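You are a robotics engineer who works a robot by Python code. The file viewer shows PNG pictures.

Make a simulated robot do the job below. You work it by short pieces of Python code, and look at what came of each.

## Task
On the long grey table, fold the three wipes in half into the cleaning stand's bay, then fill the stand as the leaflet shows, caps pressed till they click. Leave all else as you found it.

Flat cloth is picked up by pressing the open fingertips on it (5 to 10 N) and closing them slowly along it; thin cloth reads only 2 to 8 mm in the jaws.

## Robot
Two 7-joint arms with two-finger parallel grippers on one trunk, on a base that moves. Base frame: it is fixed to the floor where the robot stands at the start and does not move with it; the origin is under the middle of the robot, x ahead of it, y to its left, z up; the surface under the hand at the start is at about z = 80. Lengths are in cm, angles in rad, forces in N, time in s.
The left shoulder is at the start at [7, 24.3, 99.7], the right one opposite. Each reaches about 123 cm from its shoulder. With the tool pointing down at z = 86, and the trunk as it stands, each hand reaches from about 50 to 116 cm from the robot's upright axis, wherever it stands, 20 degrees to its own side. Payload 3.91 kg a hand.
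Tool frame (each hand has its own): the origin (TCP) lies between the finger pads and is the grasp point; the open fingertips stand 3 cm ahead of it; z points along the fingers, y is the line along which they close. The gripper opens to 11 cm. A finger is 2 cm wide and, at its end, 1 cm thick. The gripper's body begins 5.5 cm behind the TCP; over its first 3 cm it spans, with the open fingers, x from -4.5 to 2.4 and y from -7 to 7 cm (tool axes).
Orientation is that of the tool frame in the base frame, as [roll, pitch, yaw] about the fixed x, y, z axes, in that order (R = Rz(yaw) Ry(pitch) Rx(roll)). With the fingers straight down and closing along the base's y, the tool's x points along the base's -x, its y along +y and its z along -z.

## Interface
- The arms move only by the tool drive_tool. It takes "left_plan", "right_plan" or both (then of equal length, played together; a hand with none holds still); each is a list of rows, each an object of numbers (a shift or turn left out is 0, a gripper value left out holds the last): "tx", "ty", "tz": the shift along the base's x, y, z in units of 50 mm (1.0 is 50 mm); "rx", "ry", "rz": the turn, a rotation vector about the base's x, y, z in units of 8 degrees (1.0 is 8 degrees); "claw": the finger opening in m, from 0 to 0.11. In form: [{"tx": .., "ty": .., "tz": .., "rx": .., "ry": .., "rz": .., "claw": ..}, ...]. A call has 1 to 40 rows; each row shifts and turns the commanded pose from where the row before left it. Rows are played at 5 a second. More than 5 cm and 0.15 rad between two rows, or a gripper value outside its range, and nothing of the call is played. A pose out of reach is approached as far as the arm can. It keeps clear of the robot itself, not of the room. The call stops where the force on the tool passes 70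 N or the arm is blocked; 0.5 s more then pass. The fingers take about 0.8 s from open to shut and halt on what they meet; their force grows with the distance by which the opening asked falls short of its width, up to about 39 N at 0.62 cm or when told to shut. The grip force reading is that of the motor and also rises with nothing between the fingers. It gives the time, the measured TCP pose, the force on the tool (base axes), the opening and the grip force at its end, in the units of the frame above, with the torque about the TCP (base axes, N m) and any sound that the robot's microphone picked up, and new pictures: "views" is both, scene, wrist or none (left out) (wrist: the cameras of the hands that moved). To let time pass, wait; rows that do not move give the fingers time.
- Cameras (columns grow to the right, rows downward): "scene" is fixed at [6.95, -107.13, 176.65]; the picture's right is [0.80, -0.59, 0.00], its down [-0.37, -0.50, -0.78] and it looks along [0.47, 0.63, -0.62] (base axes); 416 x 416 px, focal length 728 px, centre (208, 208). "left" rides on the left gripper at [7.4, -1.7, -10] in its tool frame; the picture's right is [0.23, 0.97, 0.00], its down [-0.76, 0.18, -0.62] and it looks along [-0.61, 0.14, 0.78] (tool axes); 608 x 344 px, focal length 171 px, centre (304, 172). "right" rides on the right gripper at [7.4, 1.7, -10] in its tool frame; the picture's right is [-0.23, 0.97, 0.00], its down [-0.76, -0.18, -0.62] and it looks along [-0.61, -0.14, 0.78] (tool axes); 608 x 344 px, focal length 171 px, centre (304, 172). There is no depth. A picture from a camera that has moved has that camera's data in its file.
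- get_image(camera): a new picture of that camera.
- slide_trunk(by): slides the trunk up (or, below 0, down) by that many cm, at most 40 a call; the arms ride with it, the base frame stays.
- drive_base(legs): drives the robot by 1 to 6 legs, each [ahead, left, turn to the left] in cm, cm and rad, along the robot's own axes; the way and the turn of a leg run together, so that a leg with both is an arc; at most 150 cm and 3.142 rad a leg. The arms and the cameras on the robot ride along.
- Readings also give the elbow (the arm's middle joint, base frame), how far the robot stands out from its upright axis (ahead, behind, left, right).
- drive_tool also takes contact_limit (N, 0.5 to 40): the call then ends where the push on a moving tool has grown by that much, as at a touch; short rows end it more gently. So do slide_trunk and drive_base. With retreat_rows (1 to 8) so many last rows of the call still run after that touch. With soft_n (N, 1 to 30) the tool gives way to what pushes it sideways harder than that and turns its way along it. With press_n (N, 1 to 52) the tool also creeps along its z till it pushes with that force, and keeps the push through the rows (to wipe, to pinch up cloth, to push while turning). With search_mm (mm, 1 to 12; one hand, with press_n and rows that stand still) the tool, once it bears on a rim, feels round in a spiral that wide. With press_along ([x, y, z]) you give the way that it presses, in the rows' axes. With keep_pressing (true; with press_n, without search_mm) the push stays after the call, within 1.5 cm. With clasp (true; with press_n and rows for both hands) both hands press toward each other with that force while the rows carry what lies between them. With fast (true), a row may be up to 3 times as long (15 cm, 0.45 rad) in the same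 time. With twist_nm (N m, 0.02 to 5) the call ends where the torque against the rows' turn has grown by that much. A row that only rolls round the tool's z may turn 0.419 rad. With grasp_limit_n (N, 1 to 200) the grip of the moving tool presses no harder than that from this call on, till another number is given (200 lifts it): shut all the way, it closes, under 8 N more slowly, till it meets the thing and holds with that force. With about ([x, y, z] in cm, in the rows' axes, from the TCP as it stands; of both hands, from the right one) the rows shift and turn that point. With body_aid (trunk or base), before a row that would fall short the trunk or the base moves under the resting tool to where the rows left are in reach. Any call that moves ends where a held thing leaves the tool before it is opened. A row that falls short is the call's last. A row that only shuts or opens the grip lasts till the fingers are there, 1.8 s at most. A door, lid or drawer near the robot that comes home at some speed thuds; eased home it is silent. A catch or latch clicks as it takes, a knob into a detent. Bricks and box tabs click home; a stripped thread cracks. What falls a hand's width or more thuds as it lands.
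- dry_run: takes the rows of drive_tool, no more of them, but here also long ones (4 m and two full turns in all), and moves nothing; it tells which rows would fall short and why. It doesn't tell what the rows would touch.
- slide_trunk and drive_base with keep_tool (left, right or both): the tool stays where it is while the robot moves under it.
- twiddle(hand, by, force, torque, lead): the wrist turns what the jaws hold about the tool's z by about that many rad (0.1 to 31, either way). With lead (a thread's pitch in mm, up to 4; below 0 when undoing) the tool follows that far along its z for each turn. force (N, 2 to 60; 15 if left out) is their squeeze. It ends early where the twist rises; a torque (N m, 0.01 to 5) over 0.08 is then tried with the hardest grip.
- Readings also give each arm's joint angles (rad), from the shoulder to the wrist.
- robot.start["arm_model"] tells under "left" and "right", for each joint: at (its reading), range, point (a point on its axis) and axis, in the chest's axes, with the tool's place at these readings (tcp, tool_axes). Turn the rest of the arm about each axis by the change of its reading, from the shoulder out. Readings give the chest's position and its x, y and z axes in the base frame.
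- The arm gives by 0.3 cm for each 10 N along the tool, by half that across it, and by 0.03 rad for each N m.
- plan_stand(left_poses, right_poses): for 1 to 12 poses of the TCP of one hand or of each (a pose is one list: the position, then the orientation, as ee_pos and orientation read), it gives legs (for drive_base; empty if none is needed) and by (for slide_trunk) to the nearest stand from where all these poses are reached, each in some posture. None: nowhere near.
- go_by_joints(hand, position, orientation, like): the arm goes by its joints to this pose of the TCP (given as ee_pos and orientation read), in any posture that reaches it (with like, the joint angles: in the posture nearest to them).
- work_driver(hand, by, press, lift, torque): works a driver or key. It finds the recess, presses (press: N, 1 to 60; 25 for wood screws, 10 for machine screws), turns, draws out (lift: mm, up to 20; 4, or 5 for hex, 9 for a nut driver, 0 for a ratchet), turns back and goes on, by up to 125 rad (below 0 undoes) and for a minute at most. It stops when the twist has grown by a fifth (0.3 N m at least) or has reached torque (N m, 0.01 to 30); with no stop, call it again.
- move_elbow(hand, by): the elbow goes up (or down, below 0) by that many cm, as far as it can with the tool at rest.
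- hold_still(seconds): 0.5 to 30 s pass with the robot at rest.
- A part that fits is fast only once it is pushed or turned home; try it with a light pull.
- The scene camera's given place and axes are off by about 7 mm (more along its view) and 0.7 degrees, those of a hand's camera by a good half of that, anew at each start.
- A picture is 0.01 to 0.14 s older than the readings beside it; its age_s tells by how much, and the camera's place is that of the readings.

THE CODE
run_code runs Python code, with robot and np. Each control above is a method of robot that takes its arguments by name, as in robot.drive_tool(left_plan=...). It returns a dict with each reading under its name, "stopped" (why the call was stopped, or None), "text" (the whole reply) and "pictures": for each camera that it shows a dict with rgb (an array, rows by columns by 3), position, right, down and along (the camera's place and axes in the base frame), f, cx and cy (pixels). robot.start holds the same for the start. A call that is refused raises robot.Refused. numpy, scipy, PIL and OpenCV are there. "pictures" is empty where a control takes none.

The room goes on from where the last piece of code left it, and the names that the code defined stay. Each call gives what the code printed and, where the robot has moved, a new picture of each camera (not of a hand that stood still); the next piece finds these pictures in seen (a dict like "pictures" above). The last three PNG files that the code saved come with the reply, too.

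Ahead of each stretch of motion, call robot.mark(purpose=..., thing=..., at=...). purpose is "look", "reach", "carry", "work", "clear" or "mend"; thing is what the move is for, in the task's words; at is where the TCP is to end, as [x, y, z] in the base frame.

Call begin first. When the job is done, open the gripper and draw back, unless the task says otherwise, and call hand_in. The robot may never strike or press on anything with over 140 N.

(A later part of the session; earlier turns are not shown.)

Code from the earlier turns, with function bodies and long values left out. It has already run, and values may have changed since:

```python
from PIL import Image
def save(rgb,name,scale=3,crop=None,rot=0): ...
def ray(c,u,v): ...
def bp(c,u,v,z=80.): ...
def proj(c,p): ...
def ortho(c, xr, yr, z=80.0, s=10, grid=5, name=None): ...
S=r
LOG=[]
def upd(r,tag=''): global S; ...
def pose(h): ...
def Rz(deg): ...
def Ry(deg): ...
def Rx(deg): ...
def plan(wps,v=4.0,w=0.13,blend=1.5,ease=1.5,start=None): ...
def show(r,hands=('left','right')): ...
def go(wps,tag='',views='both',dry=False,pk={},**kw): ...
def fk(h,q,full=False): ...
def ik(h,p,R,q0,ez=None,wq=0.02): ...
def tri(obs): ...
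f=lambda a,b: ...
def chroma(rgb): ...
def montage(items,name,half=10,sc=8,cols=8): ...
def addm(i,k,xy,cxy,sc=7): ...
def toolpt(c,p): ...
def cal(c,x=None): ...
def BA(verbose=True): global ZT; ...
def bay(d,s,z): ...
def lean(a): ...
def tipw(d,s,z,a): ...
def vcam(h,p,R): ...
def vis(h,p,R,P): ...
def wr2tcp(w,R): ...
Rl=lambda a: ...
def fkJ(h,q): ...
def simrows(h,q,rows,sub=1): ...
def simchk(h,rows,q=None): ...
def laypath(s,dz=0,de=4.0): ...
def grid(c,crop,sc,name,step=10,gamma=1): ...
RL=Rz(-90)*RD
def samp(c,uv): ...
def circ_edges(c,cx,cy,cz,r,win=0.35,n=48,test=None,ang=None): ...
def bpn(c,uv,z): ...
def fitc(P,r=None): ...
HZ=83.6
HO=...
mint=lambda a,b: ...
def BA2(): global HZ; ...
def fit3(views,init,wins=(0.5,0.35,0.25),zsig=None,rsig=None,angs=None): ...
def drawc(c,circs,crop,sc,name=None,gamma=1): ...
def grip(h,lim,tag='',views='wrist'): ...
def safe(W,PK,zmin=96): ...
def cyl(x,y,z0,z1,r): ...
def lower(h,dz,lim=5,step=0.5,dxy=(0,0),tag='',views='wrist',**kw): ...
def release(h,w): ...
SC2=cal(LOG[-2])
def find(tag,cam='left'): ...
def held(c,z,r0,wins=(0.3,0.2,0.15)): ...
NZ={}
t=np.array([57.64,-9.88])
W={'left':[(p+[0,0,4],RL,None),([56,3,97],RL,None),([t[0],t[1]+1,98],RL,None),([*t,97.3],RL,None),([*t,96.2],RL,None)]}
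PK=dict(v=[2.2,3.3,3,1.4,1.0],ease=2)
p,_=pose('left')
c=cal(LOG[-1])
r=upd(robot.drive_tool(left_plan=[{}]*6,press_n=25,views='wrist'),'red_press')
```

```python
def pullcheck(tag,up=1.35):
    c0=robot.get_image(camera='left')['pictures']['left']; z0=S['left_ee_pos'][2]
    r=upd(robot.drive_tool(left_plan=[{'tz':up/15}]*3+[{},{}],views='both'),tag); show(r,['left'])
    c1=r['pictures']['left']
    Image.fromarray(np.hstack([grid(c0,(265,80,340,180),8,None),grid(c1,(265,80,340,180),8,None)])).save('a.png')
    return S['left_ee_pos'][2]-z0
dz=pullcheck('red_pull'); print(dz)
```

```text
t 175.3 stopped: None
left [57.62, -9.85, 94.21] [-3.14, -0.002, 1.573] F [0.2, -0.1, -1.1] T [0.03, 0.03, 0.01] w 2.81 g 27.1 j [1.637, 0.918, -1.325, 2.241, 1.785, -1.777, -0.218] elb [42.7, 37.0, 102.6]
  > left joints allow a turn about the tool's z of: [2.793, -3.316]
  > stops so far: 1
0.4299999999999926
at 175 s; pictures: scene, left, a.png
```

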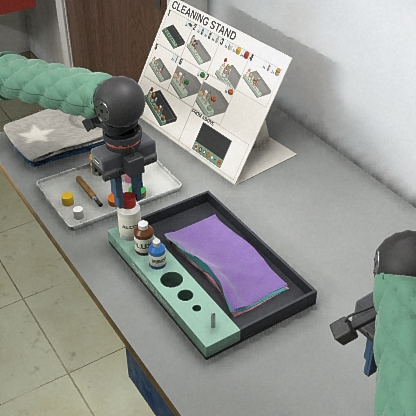

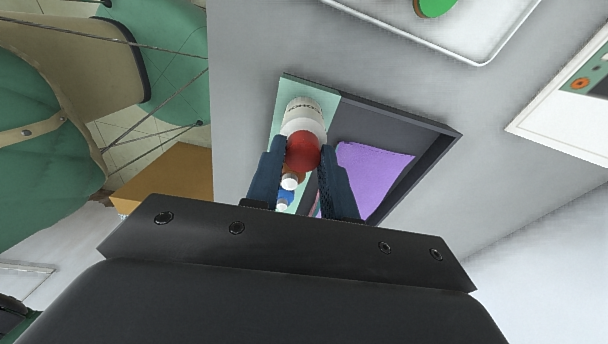

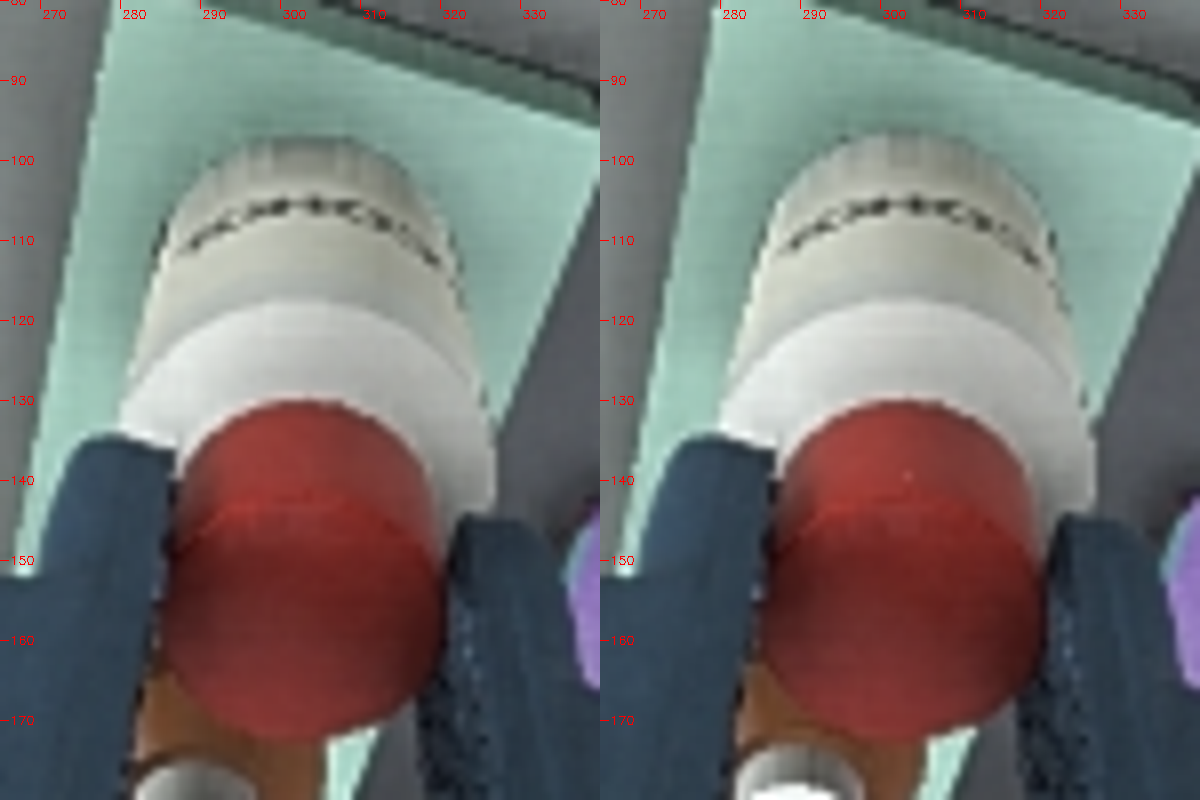

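```python
robot.mark(purpose="clear",thing="red cap",at=[57.6,-9.85,97])
r=upd(robot.drive_tool(left_plan=[{'tz':-dz/5},{},{'claw':0.038}])); show(r,['left'])
p,_=pose('left')
g=np.array([53.44,9.72,84.05])
W={'left':[(p+[0,0,3.3],RL,None),([56,-3,97],RL,None),(g+[0,-1,6],RL,3.5),(g+[0,0,3.5],RL,3.5),(g,RL,3.5)]}; PK=dict(v=[2.0,3,3.4,2,1.4],ease=2)
safe(W,PK)
robot.mark(purpose="reach",thing="yellow cap",at=list(g))
r=go(W,tag='yellow_at',pk=PK,views='wrist')
x,n,m=held(cal(LOG[-1]),82.48,1.21); print(x,n,m)
assert np.hypot(*(x[:2]-pose('left')[0][:2]))<0.3
r=grip('left',30,'yellow_grip')
x,n,m=held(cal(LOG[-1]),82.48,1.21); off=x[:2]-pose('left')[0][:2]; print(x,n,m,off)
```

```text
t 176.2 stopped: None
left [57.59, -9.87, 93.81] [-3.138, -0.003, 1.573] F [0.0, 0.2, 0.0] T [-0.03, 0.01, 0.01] w 3.8 g 0.1 j [1.632, 0.918, -1.328, 2.243, 1.78, -1.775, -0.218] elb [42.7, 37.0, 102.4]
  > left joints allow a turn about the tool's z of: [2.793, -3.316]
  > stops so far: 1
left 14 rows; margin 0.18 elbow min z 98.5 end [21. 49. 99.] [ 1.48  1.38 -1.37  2.34  1.63 -1.66 -0.61]
t 180.1 stopped: None
left [53.47, 9.72, 83.99] [3.138, 0.003, 1.571] F [0.1, 0.1, 0.3] T [0.0, 0.0, 0.02] w 3.51 g 0.1 j [1.473, 1.372, -1.37, 2.335, 1.623, -1.649, -0.606] elb [21.4, 48.6, 98.8]
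  > left joints allow a turn about the tool's z of: [2.269, -3.491]
  > stops so far: 1
[53.39142776  9.7039313   1.2140149 ] 48 0.026948390751476675
t 181.2 stopped: None
left [53.47, 9.68, 84.04] [3.14, 0.003, 1.571] F [0.4, 0.2, 1.2] T [0.0, -0.02, 0.01] w 2.41 g 27.3 j [1.473, 1.37, -1.37, 2.334, 1.625, -1.653, -0.606] elb [21.5, 48.5, 98.8]
  > left joints allow a turn about the tool's z of: [2.269, -3.491]
  > stops so far: 1
[53.46843559  9.68616416  1.2111934 ] 48 0.021968276793142692 [-0.00156441  0.00616416]
at 181 s; pictures: scene, left
```

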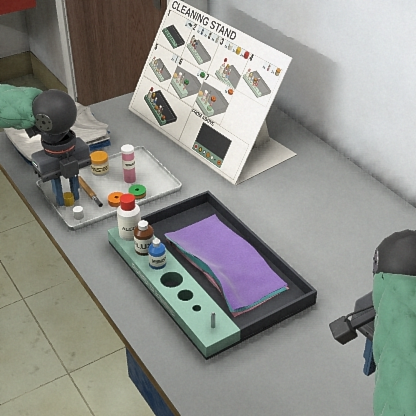

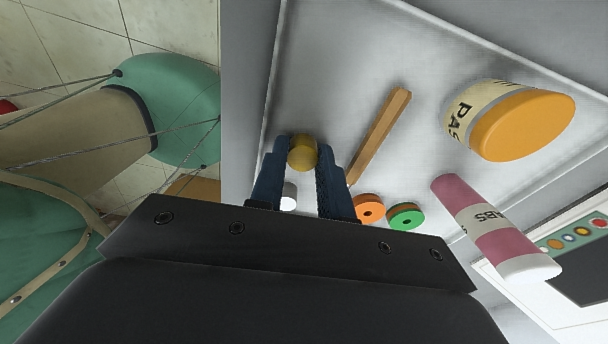

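```python
p,_=pose('left'); t=NZ['brown'][:2]-off
W={'left':[(p+[0,0,4],RL,None),([55.5,-2,98],RL,None),([t[0],t[1]+1.5,98.2],RL,None),([*t,96.3],RL,None),([*t,94.8],RL,None)]}; PK=dict(v=[2.2,3.3,3,1.6,1.0],ease=2)
safe(W,PK)
robot.mark(purpose="carry",thing="yellow cap",at=[float(t[0]),float(t[1]),92.4])
r=go(W,tag='yellow_over',pk=PK)
p,_=pose('left'); c=cal(LOG[-1]); n_=NZ['brown']
_=drawc(c,[n_,(n_[0],n_[1],p[2]-3.8,1.21),(n_[0],n_[1],p[2]-1.56,1.21),(n_[0],n_[1],87.55,1.8)],(250,80,360,190),10,'a.png')
```

```text
left 16 rows; margin 0.18 elbow min z 98.6 end [ 47.  33. 103.] [ 1.65  0.8  -1.33  2.22  1.79 -1.77 -0.13]
t 185.5 stopped: None
left [57.36, -15.19, 94.78] [-3.142, -0.002, 1.571] F [0.1, -0.1, 0.3] T [0.03, 0.0, 0.01] w 2.41 g 26.9 j [1.651, 0.81, -1.33, 2.224, 1.792, -1.772, -0.126] elb [46.8, 32.9, 103.5]
  > left joints allow a turn about the tool's z of: [2.793, -3.142]
  > stops so far: 1
at 185 s; pictures: scene, left, a.png
```

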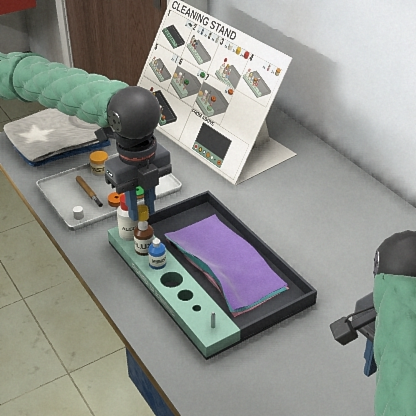

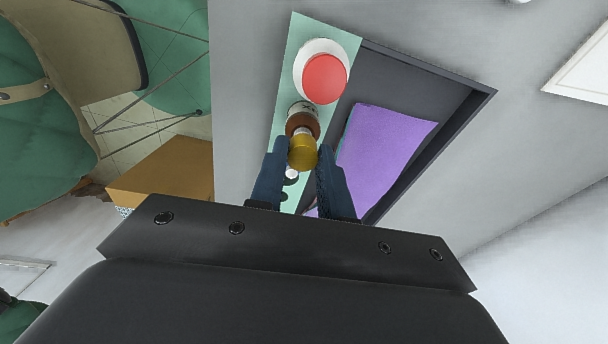

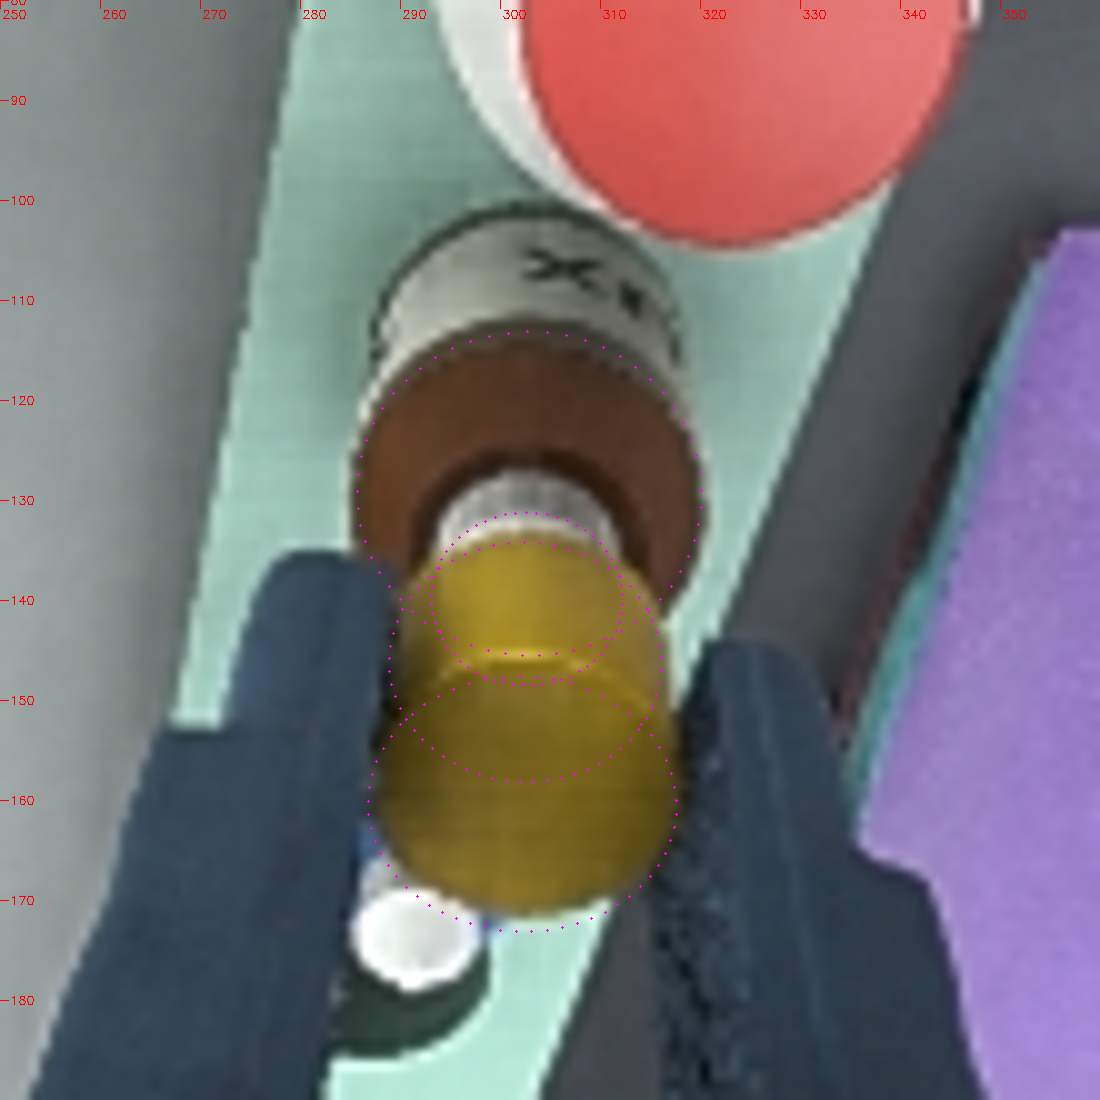

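```python
robot.mark(purpose="work",thing="yellow cap",at=[57.36,-15.33,92.4])
r=lower('left',3.0,lim=6,step=0.3,dxy=(0.0,-0.12),tag='yellow_touch')
assert S['left_ee_pos'][2]<92.9
r=upd(robot.drive_tool(left_plan=[{}]*6,press_n=25,views='wrist'),'yellow_press'); show(r,['left'])
if 'snap' in r['text'] or 'click' in r['text']:
    dz=pullcheck('yellow_pull'); print(dz)
```

```text
t 188.0 stopped: stopped in row 10 (left hand): the force on the tool changed by as much as was asked; the commanded pose now lies on the row's line, as far along as the tool got
left [57.38, -15.44, 92.57] [-3.142, -0.002, 1.571] F [0.0, 0.3, 1.7] T [0.02, -0.03, 0.01] w 2.41 g 26.9 j [1.621, 0.81, -1.344, 2.234, 1.754, -1.754, -0.122] elb [46.9, 32.9, 102.21]
  > left joints allow a turn about the tool's z of: [2.793, -3.142]
  > stops so far: 1
  > stopped in row 10 (left hand): the force on the tool changed by as much as was asked; the commanded pose now lies on the row's line, as far along as the tool got
t 189.4 stopped: None
left [57.36, -15.39, 92.39] [3.138, 0.0, 1.573] F [0.3, 0.7, 24.0] T [-0.02, 0.02, 0.04] w 2.41 g 27.8 j [1.616, 0.812, -1.344, 2.236, 1.747, -1.751, -0.126] elb [46.9, 32.9, 102.0]
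  > left joints allow a turn about the tool's z of: [2.793, -3.142]
  > heard: snap
  > stops so far: 1
t 190.4 stopped: None
left [57.4, -15.4, 92.81] [-3.142, -0.002, 1.571] F [0.1, -0.1, -0.7] T [0.02, 0.01, 0.0] w 2.41 g 27.6 j [1.62, 0.81, -1.339, 2.234, 1.758, -1.759, -0.124] elb [46.9, 32.8, 102.2]
  > left joints allow a turn about the tool's z of: [2.793, -3.142]
  > stops so far: 1
0.4200000000000017
at 190 s; pictures: scene, left, a.png
```

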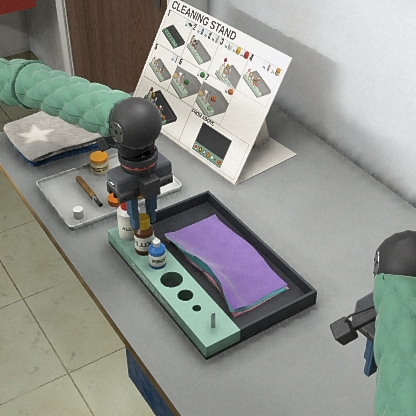

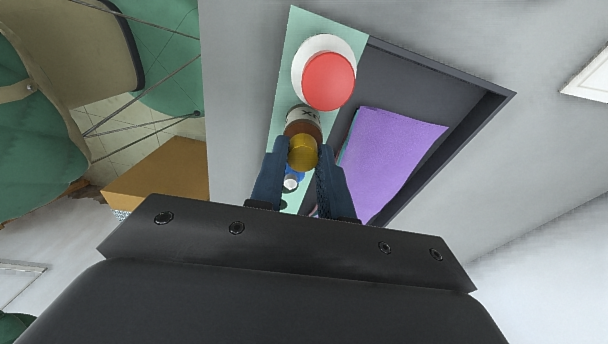

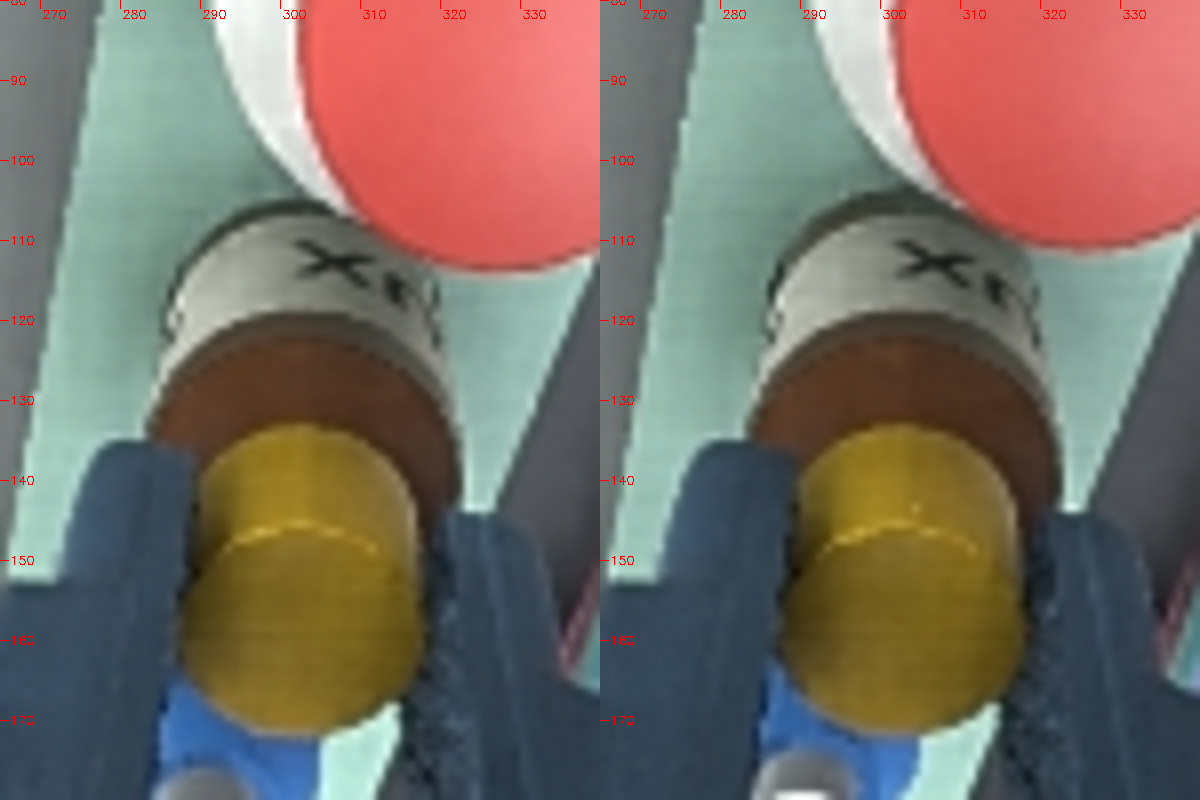

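```python
V=[SC2,find('red_over'),find('red_touch'),find('yellow_over'),find('yellow_touch')]
x,n,m=fit3(V,[*HO['h3'][:2],88.85,0.72],wins=(0.25,0.2,0.15)); NZ['blue']=x; print(x.round(2),n,m.round(3))
robot.mark(purpose="clear",thing="yellow cap",at=[57.4,-15.4,97])
r=upd(robot.drive_tool(left_plan=[{'tz':-dz/5},{},{'claw':0.034}])); show(r,['left'])
p,_=pose('left')
g=np.array([53.14,4.25,84.05])
W={'left':[(p+[0,0,4.2],RL,None),([55.5,-6,97],RL,None),(g+[0,-0.5,7],RL,3.2),(g+[0,0,3.5],RL,3.2),(g,RL,3.2)]}; PK=dict(v=[2.0,3,3.4,2,1.4],ease=2)
safe(W,PK)
robot.mark(purpose="reach",thing="white cap",at=list(g))
r=go(W,tag='wcap_at',pk=PK,views='wrist')
x,n,m=held(cal(LOG[-1]),82.5,1.03); print(x,n,m)
assert np.hypot(*(x[:2]-pose('left')[0][:2]))<0.3
r=grip('left',30,'wcap_grip')
x,n,m=held(cal(LOG[-1]),82.5,1.03); off=x[:2]-pose('left')[0][:2]; print(x,n,m,off)
```

```text
[ 57.18 -20.23  88.96   0.73] [48, 48, 48, 48, 48] 0.028
t 191.3 stopped: None
left [57.37, -15.39, 92.36] [-3.14, -0.004, 1.571] F [-0.1, -0.1, 0.2] T [0.01, -0.02, 0.01] w 3.39 g 0.2 j [1.614, 0.81, -1.34, 2.236, 1.751, -1.758, -0.122] elb [46.9, 32.9, 102.0]
  > left joints allow a turn about the tool's z of: [2.793, -3.142]
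  > stops so far: 1
left 15 rows; margin 0.14 elbow min z 98.0 end [26. 47. 98.] [ 1.47  1.28 -1.35  2.37  1.63 -1.67 -0.47]
t 195.3 stopped: None
left [53.18, 4.18, 84.03] [3.136, 0.003, 1.571] F [-0.1, 0.0, 0.2] T [-0.01, -0.01, 0.02] w 3.39 g 0.0 j [1.475, 1.271, -1.365, 2.368, 1.625, -1.662, -0.471] elb [26.6, 46.8, 98.2]
  > left joints allow a turn about the tool's z of: [2.443, -3.491]
  > stops so far: 1
[53.10324961  4.23349773  1.01876259] 38 0.02834467902763291
t 196.4 stopped: None
left [53.19, 4.25, 84.01] [3.14, 0.003, 1.571] F [-0.1, 0.1, 0.7] T [-0.03, -0.01, 0.03] w 2.0 g 26.6 j [1.475, 1.272, -1.365, 2.367, 1.627, -1.665, -0.473] elb [26.5, 46.8, 98.2]
  > left joints allow a turn about the tool's z of: [2.443, -3.491]
  > stops so far: 1
[53.17537473  4.26784806  1.01876874] 44 0.041391739181164844 [-0.01462527  0.01784806]
at 196 s; pictures: scene, left
```

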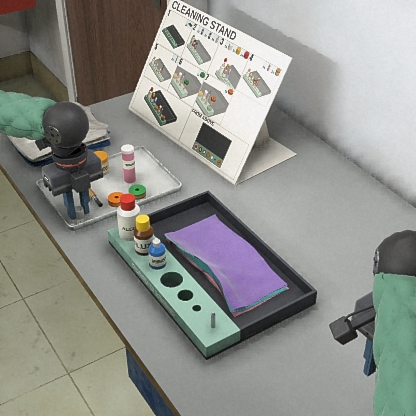

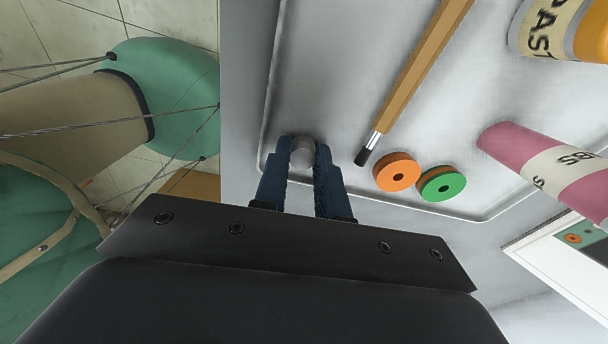

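```python
p,_=pose('left'); t=NZ['blue'][:2]-off
W={'left':[(p+[0,0,6],RL,None),([54.5,-2.5,98],RL,None),([t[0],t[1]+2,97.8],RL,None),([*t,95.6],RL,None),([*t,94.0],RL,None)]}; PK=dict(v=[2.2,3.2,3.2,1.6,1.0],ease=2)
safe(W,PK)
robot.mark(purpose="carry",thing="white cap",at=[float(t[0]),float(t[1]),91.5])
r=go(W,tag='wcap_over',pk=PK)
p,_=pose('left'); c=cal(LOG[-1]); n_=NZ['blue']; print(p[:2]+off-n_[:2])
_=drawc(c,[n_,(n_[0],n_[1],p[2]-3.76,1.01),(n_[0],n_[1],p[2]-1.51,1.01),(n_[0],n_[1],86.8,1.5)],(250,80,360,190),10,'a.png')
```

```text
left 17 rows; margin 0.15 elbow min z 98.1 end [ 50.  29. 103.] [ 1.65  0.7  -1.35  2.2   1.77 -1.76 -0.05]
t 200.5 stopped: None
left [57.16, -20.34, 94.0] [3.14, 0.002, 1.571] F [-0.1, -0.1, 0.1] T [0.02, -0.02, 0.01] w 2.0 g 26.7 j [1.639, 0.707, -1.333, 2.204, 1.772, -1.761, -0.045] elb [50.4, 28.5, 103.2]
  > left joints allow a turn about the tool's z of: [2.967, -3.142]
  > stops so far: 1
[-0.03948356 -0.09258954]
at 201 s; pictures: scene, left, a.png
```

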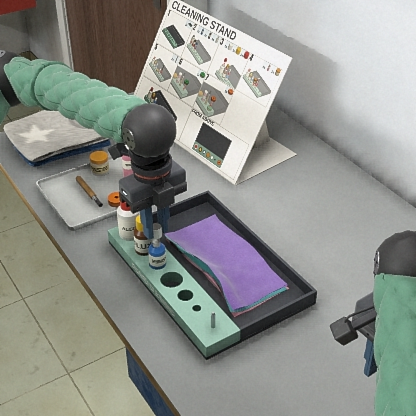

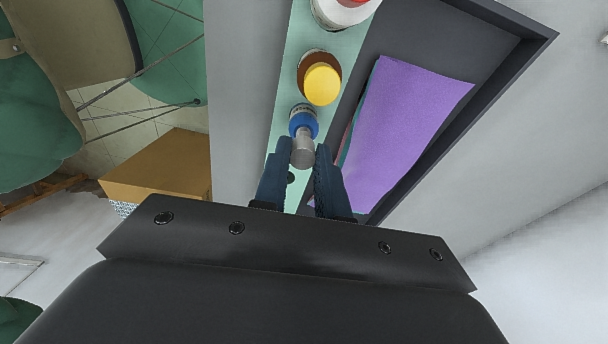

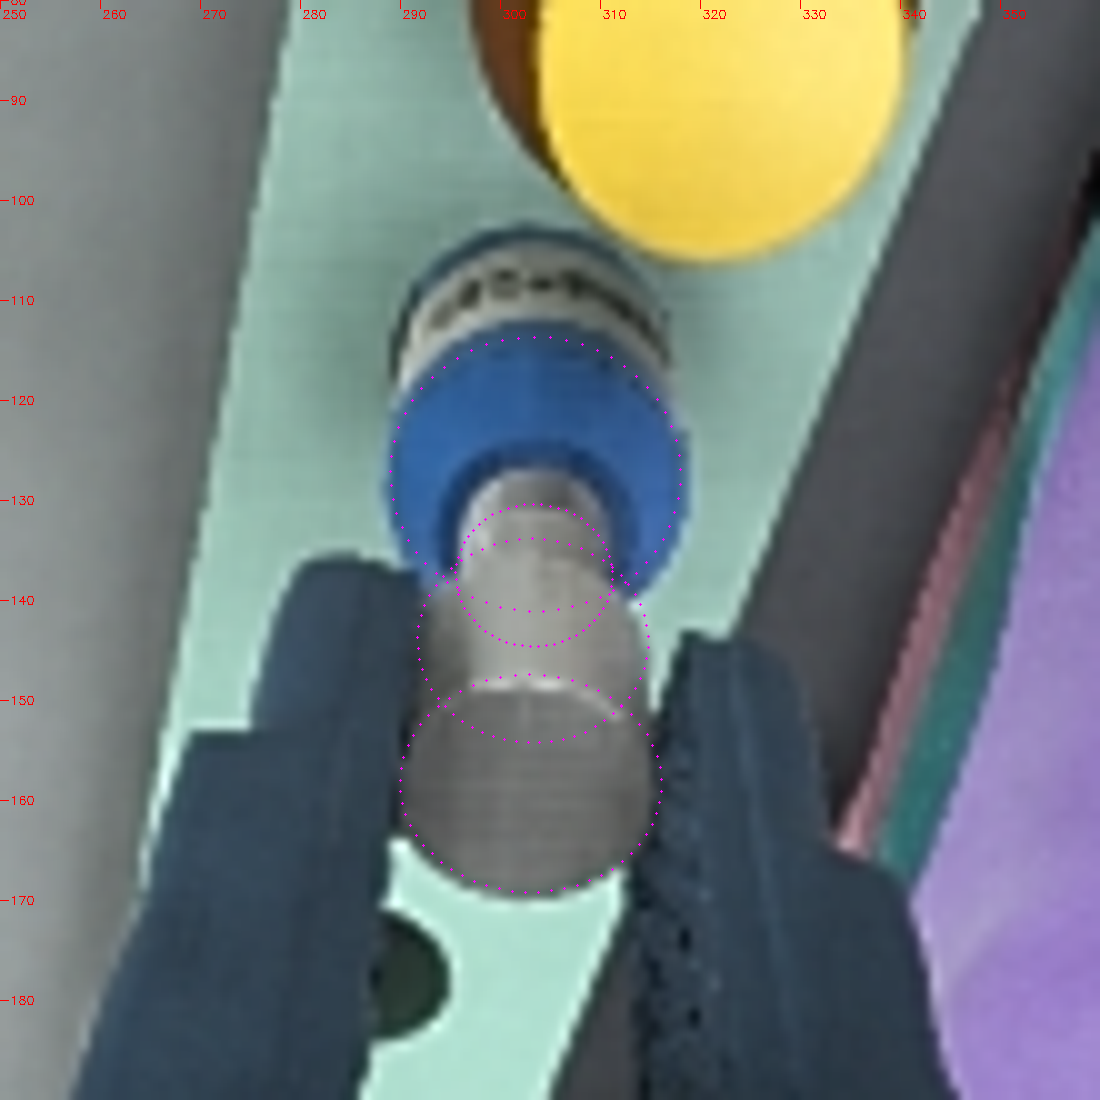

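```python
robot.mark(purpose="work",thing="white cap",at=[57.18,-20.25,91.5])
r=lower('left',3.0,lim=6,step=0.3,dxy=(0.02,0.06),tag='wcap_touch')
assert S['left_ee_pos'][2]<92.0
r=upd(robot.drive_tool(left_plan=[{}]*6,press_n=25,views='wrist'),'wcap_press'); show(r,['left'])
if 'snap' in r['text'] or 'click' in r['text']:
    dz=pullcheck('wcap_pull'); print(dz)
```

```text
t 203.0 stopped: stopped in row 10 (left hand): the force on the tool changed by as much as was asked; the commanded pose now lies on the row's line, as far along as the tool got
left [57.16, -20.23, 91.74] [3.14, 0.002, 1.571] F [0.3, 0.0, 1.5] T [-0.01, 0.0, 0.02] w 2.0 g 25.8 j [1.621, 0.716, -1.365, 2.217, 1.738, -1.735, -0.049] elb [50.2, 28.9, 102.3]
  > left joints allow a turn about the tool's z of: [2.967, -3.142]
  > stops so far: 1
  > stopped in row 10 (left hand): the force on the tool changed by as much as was asked; the commanded pose now lies on the row's line, as far along as the tool got
t 204.4 stopped: None
left [57.15, -20.22, 91.48] [3.135, 0.003, 1.573] F [0.7, -0.5, 22.6] T [0.0, -0.02, 0.04] w 2.03 g 26.6 j [1.616, 0.717, -1.365, 2.218, 1.728, -1.731, -0.051] elb [50.2, 29.0, 102.0]
  > left joints allow a turn about the tool's z of: [2.967, -3.142]
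  > heard: snap
  > stops so far: 1
t 205.5 stopped: None
left [57.16, -20.24, 91.93] [3.142, -0.002, 1.572] F [-0.2, 0.0, -0.2] T [0.01, -0.01, 0.0] w 2.0 g 26.3 j [1.621, 0.712, -1.36, 2.215, 1.742, -1.742, -0.047] elb [50.3, 28.8, 102.3]
  > left joints allow a turn about the tool's z of: [2.967, -3.142]
  > stops so far: 1
0.45000000000000284
at 206 s; pictures: scene, left, a.png
```

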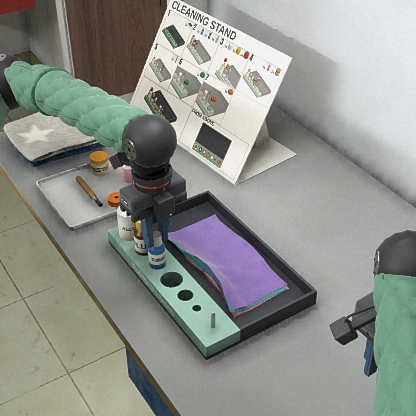

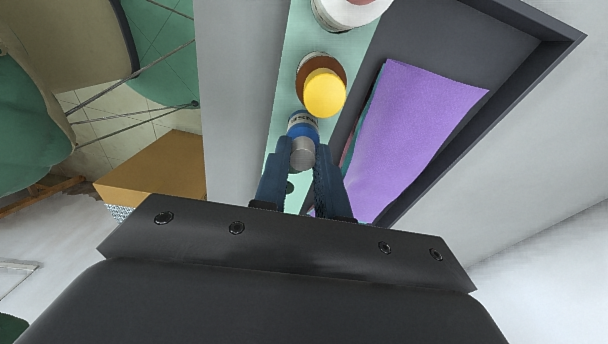

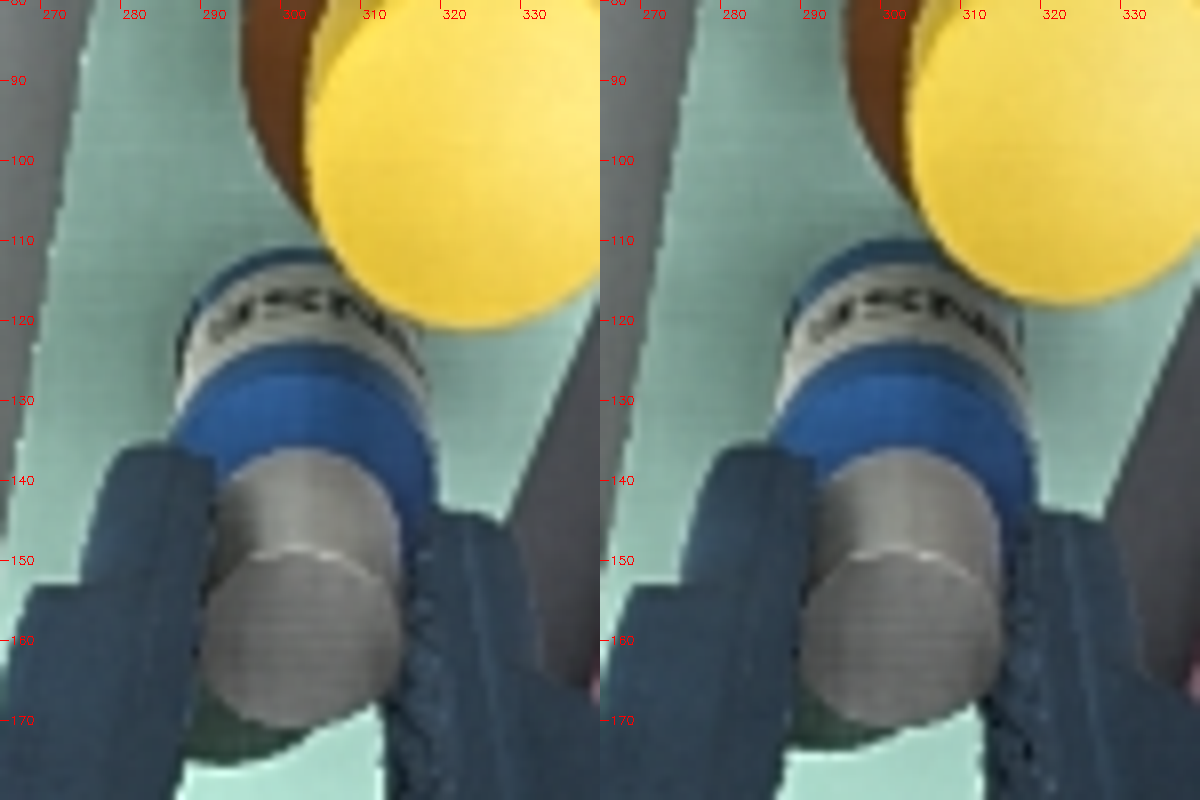

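```python
robot.mark(purpose="clear",thing="white cap",at=[57.2,-20.2,97])
r=upd(robot.drive_tool(left_plan=[{'tz':-dz/5},{},{'claw':0.031}])); show(r,['left'])
p,_=pose('left')
g=np.array([64.67,15.79,86.4])
W={'left':[(p+[0,0,4.5],RL,None),([59,-12,97],RL,None),([63,6,95.5],RL,5.2),(g+[0,-0.5,6.5],RL,5.2),(g+[0,0,3.5],RL,5.2),(g,RL,5.2)]}; PK=dict(v=[2.0,3,3.5,3.2,2,1.4],ease=2)
safe(W,PK)
robot.mark(purpose="reach",thing="paste jar",at=list(g))
r=go(W,tag='jar_at',pk=PK,views='wrist')
x,n,m=held(cal(LOG[-1]),84.78,2.0); print(x,n,m)
assert np.hypot(*(x[:2]-pose('left')[0][:2]))<0.3
r=grip('left',18,'jar_grip')
x,n,m=held(cal(LOG[-1]),84.78,2.0); off=x[:2]-pose('left')[0][:2]; print(x,n,m,off)
```

```text
t 206.4 stopped: None
left [57.14, -20.23, 91.47] [3.142, -0.004, 1.572] F [0.2, 0.0, 0.1] T [0.01, 0.03, 0.02] w 3.1 g 0.0 j [1.616, 0.712, -1.363, 2.217, 1.735, -1.74, -0.045] elb [50.3, 28.8, 102.0]
  > left joints allow a turn about the tool's z of: [2.967, -3.142]
  > stops so far: 1
left 20 rows; margin 0.18 elbow min z 98.5 end [25. 48. 99.] [ 1.49  1.29 -1.34  2.05  1.62 -1.71 -0.81]
t 211.5 stopped: None
left [64.68, 15.82, 86.33] [3.14, 0.005, 1.571] F [-0.1, 0.2, 0.0] T [0.0, -0.02, 0.02] w 5.19 g 0.0 j [1.477, 1.292, -1.328, 2.049, 1.614, -1.707, -0.812] elb [25.5, 47.2, 98.4]
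  > left joints allow a turn about the tool's z of: [2.094, -3.665]
  > stops so far: 1
[64.66016399 15.83294959  2.00843145] 46 0.029014436290444288
t 213.0 stopped: None
left [64.73, 15.83, 86.41] [-3.14, 0.005, 1.571] F [-0.4, 0.3, 0.9] T [0.02, 0.0, 0.02] w 4.0 g 19.6 j [1.525, 1.292, -1.379, 2.044, 1.627, -1.7, -0.813] elb [25.6, 47.2, 98.9]
  > left joints allow a turn about the tool's z of: [2.094, -3.665]
  > stops so far: 1
[64.71171822 15.85448391  1.97921178] 46 0.030026044125055093 [-0.01828178  0.02448391]
at 213 s; pictures: scene, left
```

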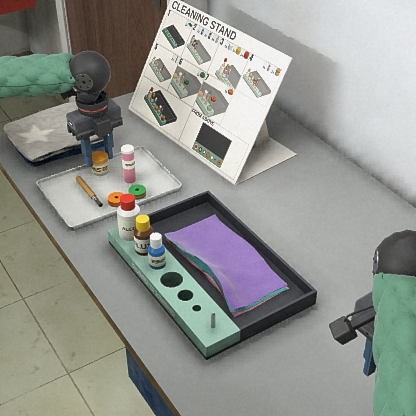

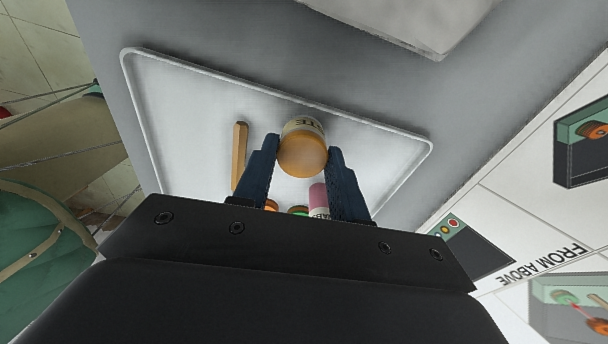

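```python
p,_=pose('left'); h=HO['h4']; zg=p[2]; t=h[:2]-off
W={'left':[(p+[0,0,8],RL,None),([65,11,97.3],RL,None),([65.5,-8,97],RL,None),([64,-23.5,94.5],RL,None),([t[0]+1,t[1]-0.1,93],RL,None),([*t,91.8],RL,None),([*t,zg+3.9],RL,None)]}; PK=dict(v=[2.3,2.6,3.5,3.2,2.2,1.4,1.0],ease=2)
safe(W,PK)
robot.mark(purpose="carry",thing="paste jar",at=[float(t[0]),float(t[1]),float(zg+0.36)])
r=go(W,tag='jar_over',pk=PK)
p,_=pose('left'); print(p[:2]+off-h[:2])
_=drawc(cal(LOG[-1]),[(h[0],h[1],HZ,h[2]),(h[0],h[1],p[2]-(zg-80.25),1.95),(h[0],h[1],p[2]-(zg-84.78),2.0)],(240,70,370,220),8,'a.png')
```

```text
left 24 rows; margin 0.16 elbow min z 98.7 end [ 53.  25. 102.] [ 1.62  0.61 -1.4   2.18  1.72 -1.71  0.02]
t 218.7 stopped: None
left [56.92, -25.47, 90.27] [3.14, -0.003, 1.571] F [-0.1, 0.0, -0.4] T [0.02, -0.01, 0.01] w 4.0 g 19.0 j [1.614, 0.611, -1.4, 2.189, 1.705, -1.71, 0.021] elb [53.4, 24.2, 102.4]
  > left joints allow a turn about the tool's z of: [2.967, -2.967]
  > stops so far: 1
[-0.05175055 -0.04915477]
at 219 s; pictures: scene, left, a.png
```

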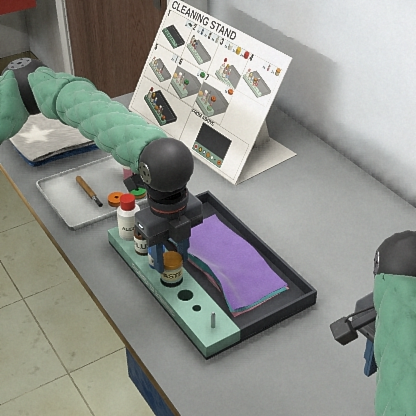

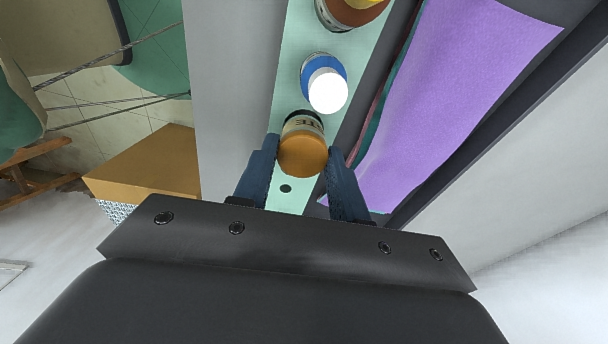

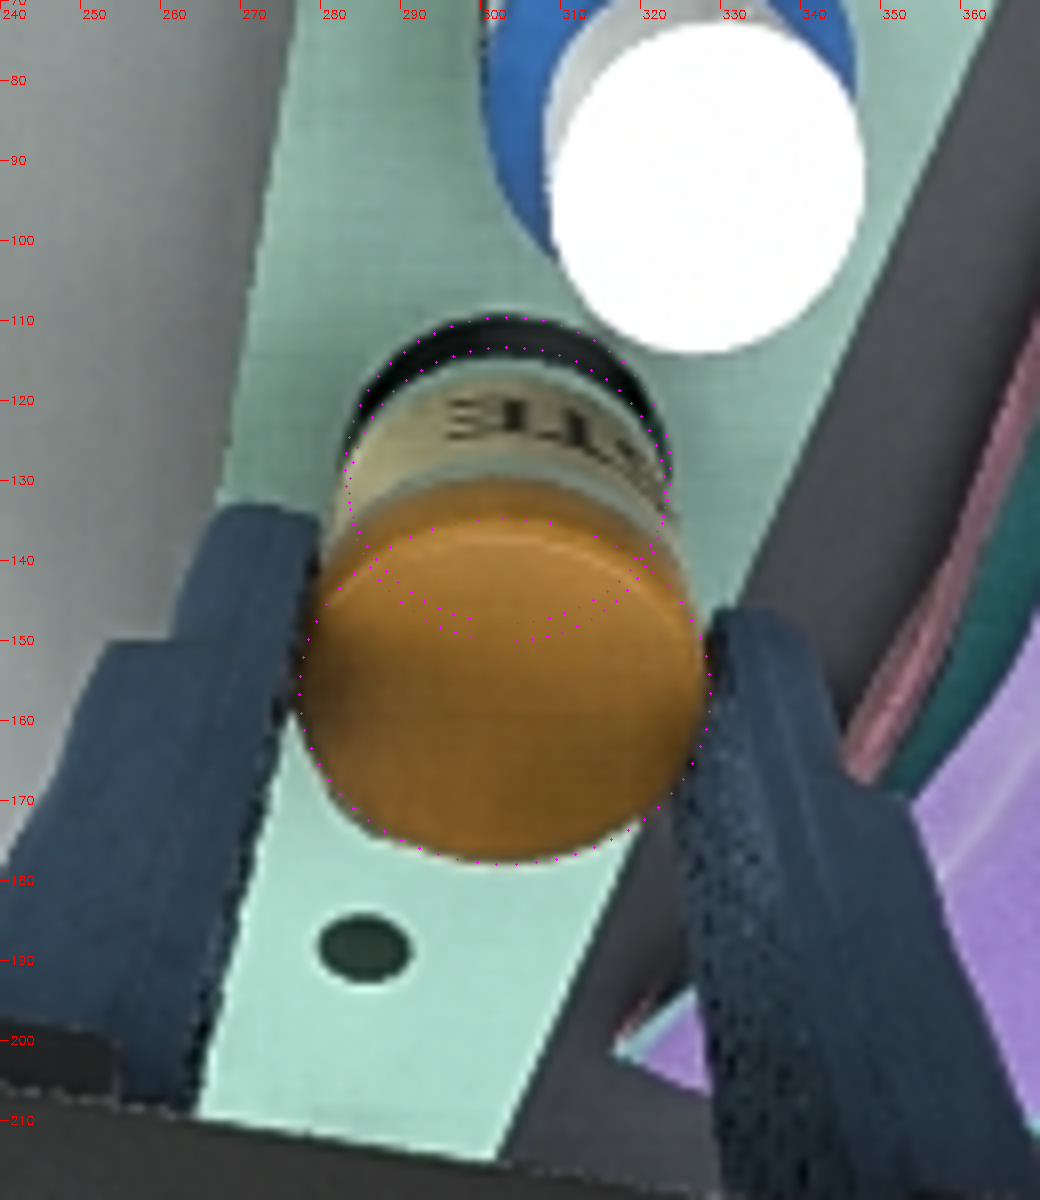

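```python
r=lower('left',3.9,lim=5,dxy=(0.03,0.09),tag='jar_in')
```

```text
t 221.0 stopped: stopped in row 8 (left hand): the force on the tool changed by as much as was asked; the commanded pose now lies on the row's line, as far along as the tool got
left [57.01, -25.41, 86.79] [3.14, -0.002, 1.571] F [-0.3, 0.7, 1.5] T [0.0, 0.03, 0.01] w 4.0 g 18.5 j [1.571, 0.616, -1.428, 2.199, 1.646, -1.688, 0.017] elb [53.4, 24.4, 100.2]
  > left joints allow a turn about the tool's z of: [2.967, -2.967]
  > stops so far: 1
  > stopped in row 8 (left hand): the force on the tool changed by as much as was asked; the commanded pose now lies on the row's line, as far along as the tool got
at 221 s; pictures: scene, left
```

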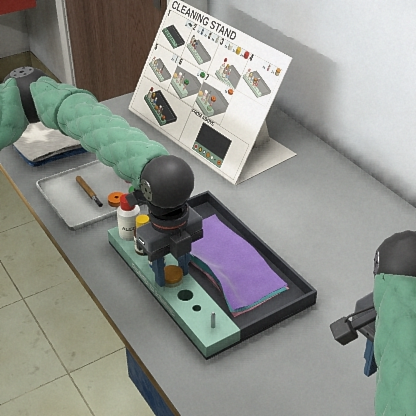

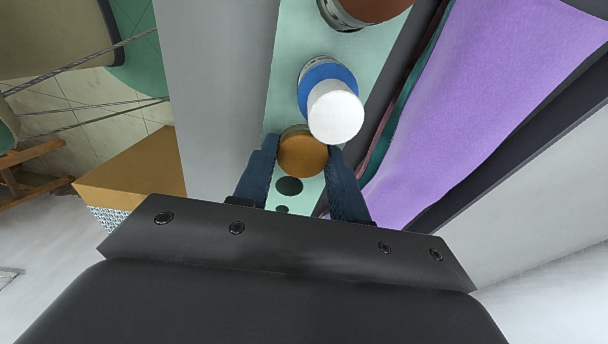

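```python
p,_=pose('left')
robot.mark(purpose="clear",thing="paste jar",at=list(map(float,p+[0,0,8])))
release('left',5.0)
g=np.array([68.34,8.97,88.8])
W={'left':[(p+[0,0,6],RL,None),(p+[5,2,9.5],RL,None),([66.5,-8,97],RL,4.0),(g+[0,-1,7.5],RL,4.0),(g+[0,0,5],RL,4.0),(g,RL,4.0)]}; PK=dict(v=[2.3,2.8,3.5,3.2,2,1.6],ease=2)
safe(W,PK)
robot.mark(purpose="reach",thing="swab tube",at=list(g))
r=go(W,tag='pink_at',pk=PK,views='wrist')
x,n,m=held(cal(LOG[-1]),89.13,1.37); print(x,n,m)
assert np.hypot(*(x[:2]-pose('left')[0][:2]))<0.3
r=grip('left',14,'pink_grip')
x,n,m=held(cal(LOG[-1]),89.13,1.37); off=x[:2]-pose('left')[0][:2]; print(x,n,m,off)
```

```text
left 21 rows; margin 0.17 elbow min z 99.5 end [33. 44. 99.] [ 1.54  1.15 -1.36  2.    1.63 -1.74 -0.71]
t 226.3 stopped: None
left [68.28, 8.95, 88.75] [3.14, 0.005, 1.567] F [-0.1, 0.1, -0.1] T [-0.01, -0.02, 0.01] w 4.0 g 0.1 j [1.524, 1.147, -1.342, 2.005, 1.628, -1.737, -0.71] elb [32.7, 44.0, 99.4]
  > left joints allow a turn about the tool's z of: [2.269, -3.665]
  > stops so far: 1
[68.39477561  8.88177025  1.33730269] 40 0.05309921927219132
t 227.9 stopped: None
left [68.33, 8.93, 88.75] [-3.142, -0.002, 1.567] F [-0.1, 0.1, -0.1] T [0.0, -0.03, 0.02] w 2.67 g 11.4 j [1.524, 1.143, -1.344, 2.004, 1.625, -1.742, -0.709] elb [32.9, 43.9, 99.4]
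  > left joints allow a turn about the tool's z of: [2.269, -3.665]
  > stops so far: 1
[68.27140122  8.82994328  1.36581472] 41 0.048337919582566745 [-0.05859878 -0.10005672]
at 228 s; pictures: scene, left
```

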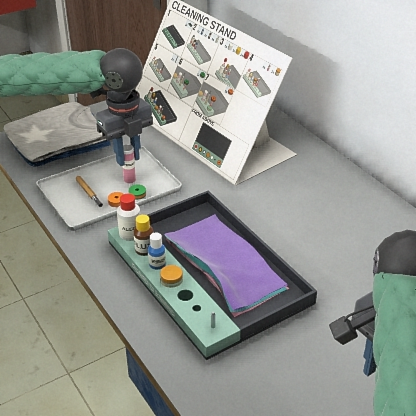

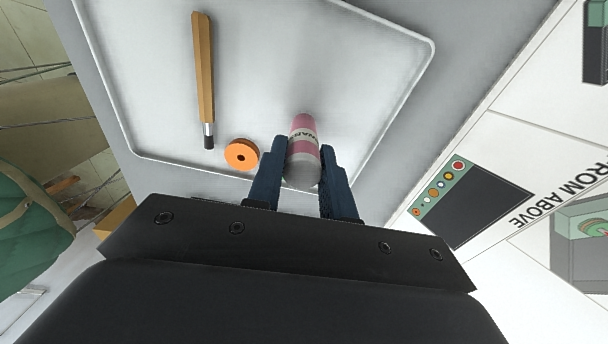

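```python
p,_=pose('left'); h=HO['h5']; zg=p[2]; t=h[:2]+[0.02,0.04]
W={'left':[(p+[0,0,5],RL,None),([67,0,96],RL,None),([64.5,-27,95.5],RL,None),([t[0]+1,t[1]-0.1,95],RL,None),([*t,94],RL,None),([*t,zg+3.9],RL,None)]}; PK=dict(v=[2.3,3,3.5,2.4,1.4,1.0],ease=2)
safe(W,PK)
robot.mark(purpose="carry",thing="swab tube",at=[float(t[0]),float(t[1]),float(zg+0.36)])
r=go(W,tag='pink_over',pk=PK)
p,_=pose('left'); print(p[:2]-h[:2])
_=drawc(cal(LOG[-1]),[(h[0],h[1],HZ,h[2]),(h[0],h[1],p[2]-(zg-80.25),1.3),(h[0],h[1],p[2]-(zg-89.13),1.35)],(250,80,360,200),9,'a.png')
```

```text
left 21 rows; margin 0.18 elbow min z 99.3 end [ 56.  20. 103.] [ 1.63  0.5  -1.37  2.13  1.73 -1.74  0.08]
t 232.4 stopped: None
left [56.8, -30.2, 92.68] [3.14, 0.007, 1.576] F [0.0, 0.1, -0.2] T [0.0, 0.0, 0.01] w 2.67 g 11.3 j [1.637, 0.513, -1.375, 2.136, 1.733, -1.723, 0.079] elb [55.8, 19.6, 103.7]
  > left joints allow a turn about the tool's z of: [2.967, -2.967]
  > stops so far: 1
[ 0.04972674 -0.01143024]
at 232 s; pictures: scene, left, a.png
```

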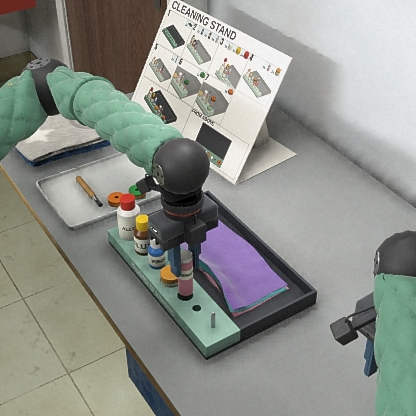

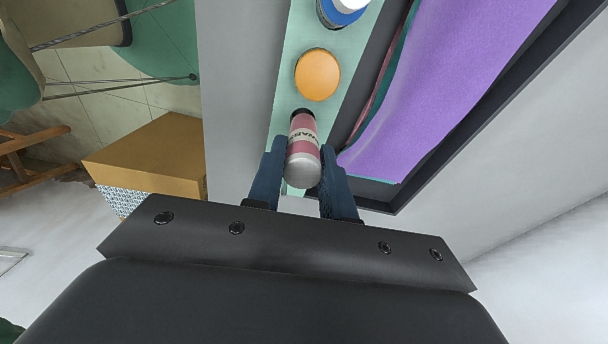

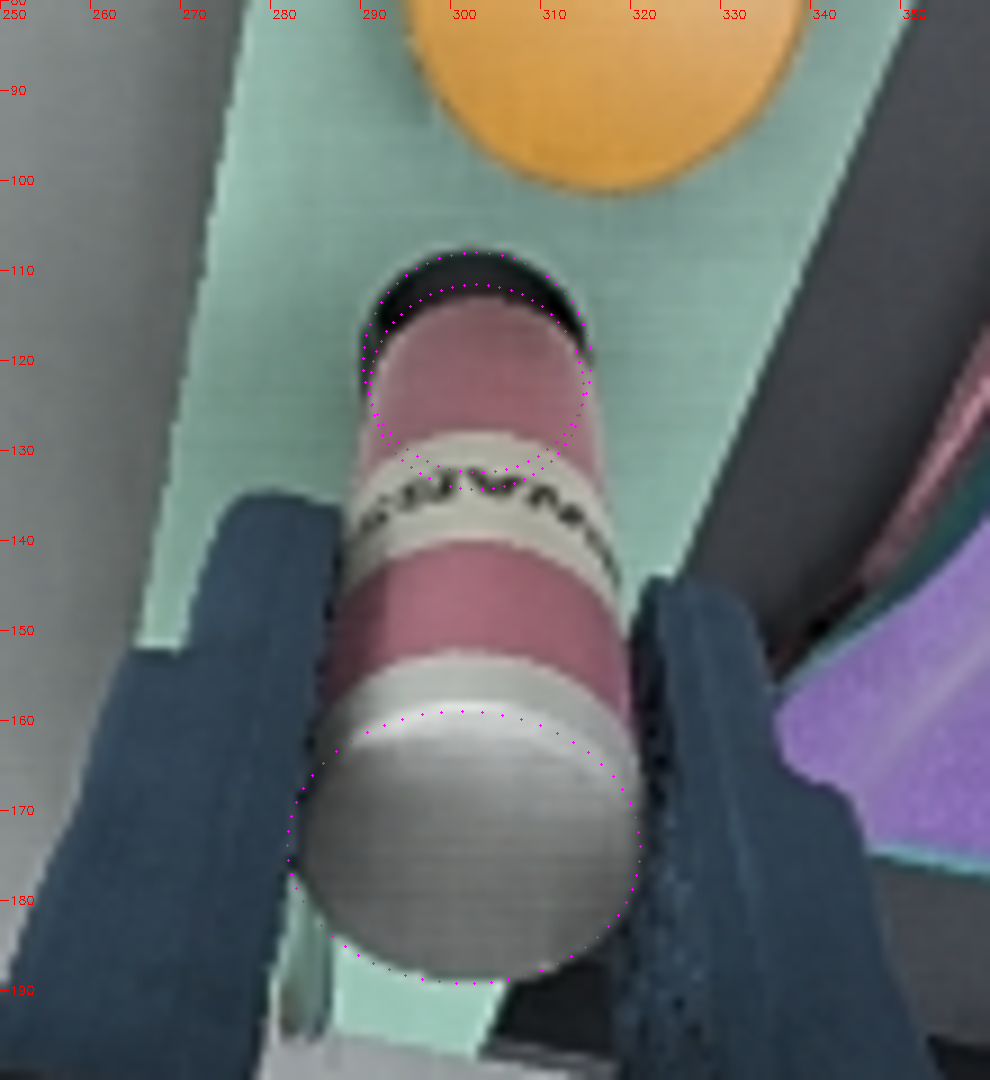

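```python
r=lower('left',4.0,lim=5,dxy=(-0.04,0.05),tag='pink_in')
a=ortho(find('pink_grip'),(55,63),(2,18),z=80.9,s=80,grid=1); b=ortho(find('wcap_grip'),(55,63),(2,18),z=80.9,s=80,grid=1)
Image.fromarray(np.vstack([a,b])).save('a.png')
```

```text
t 234.7 stopped: stopped in row 8 (left hand): the force on the tool changed by as much as was asked; the commanded pose now lies on the row's line, as far along as the tool got
left [56.71, -30.15, 89.1] [-3.142, 0.007, 1.576] F [0.2, -0.2, 1.3] T [0.0, -0.05, 0.01] w 2.67 g 10.9 j [1.593, 0.518, -1.405, 2.154, 1.676, -1.698, 0.079] elb [55.81, 19.8, 101.4]
  > left joints allow a turn about the tool's z of: [2.967, -2.967]
  > stops so far: 1
  > stopped in row 8 (left hand): the force on the tool changed by as much as was asked; the commanded pose now lies on the row's line, as far along as the tool got
at 235 s; pictures: scene, left, a.png
```

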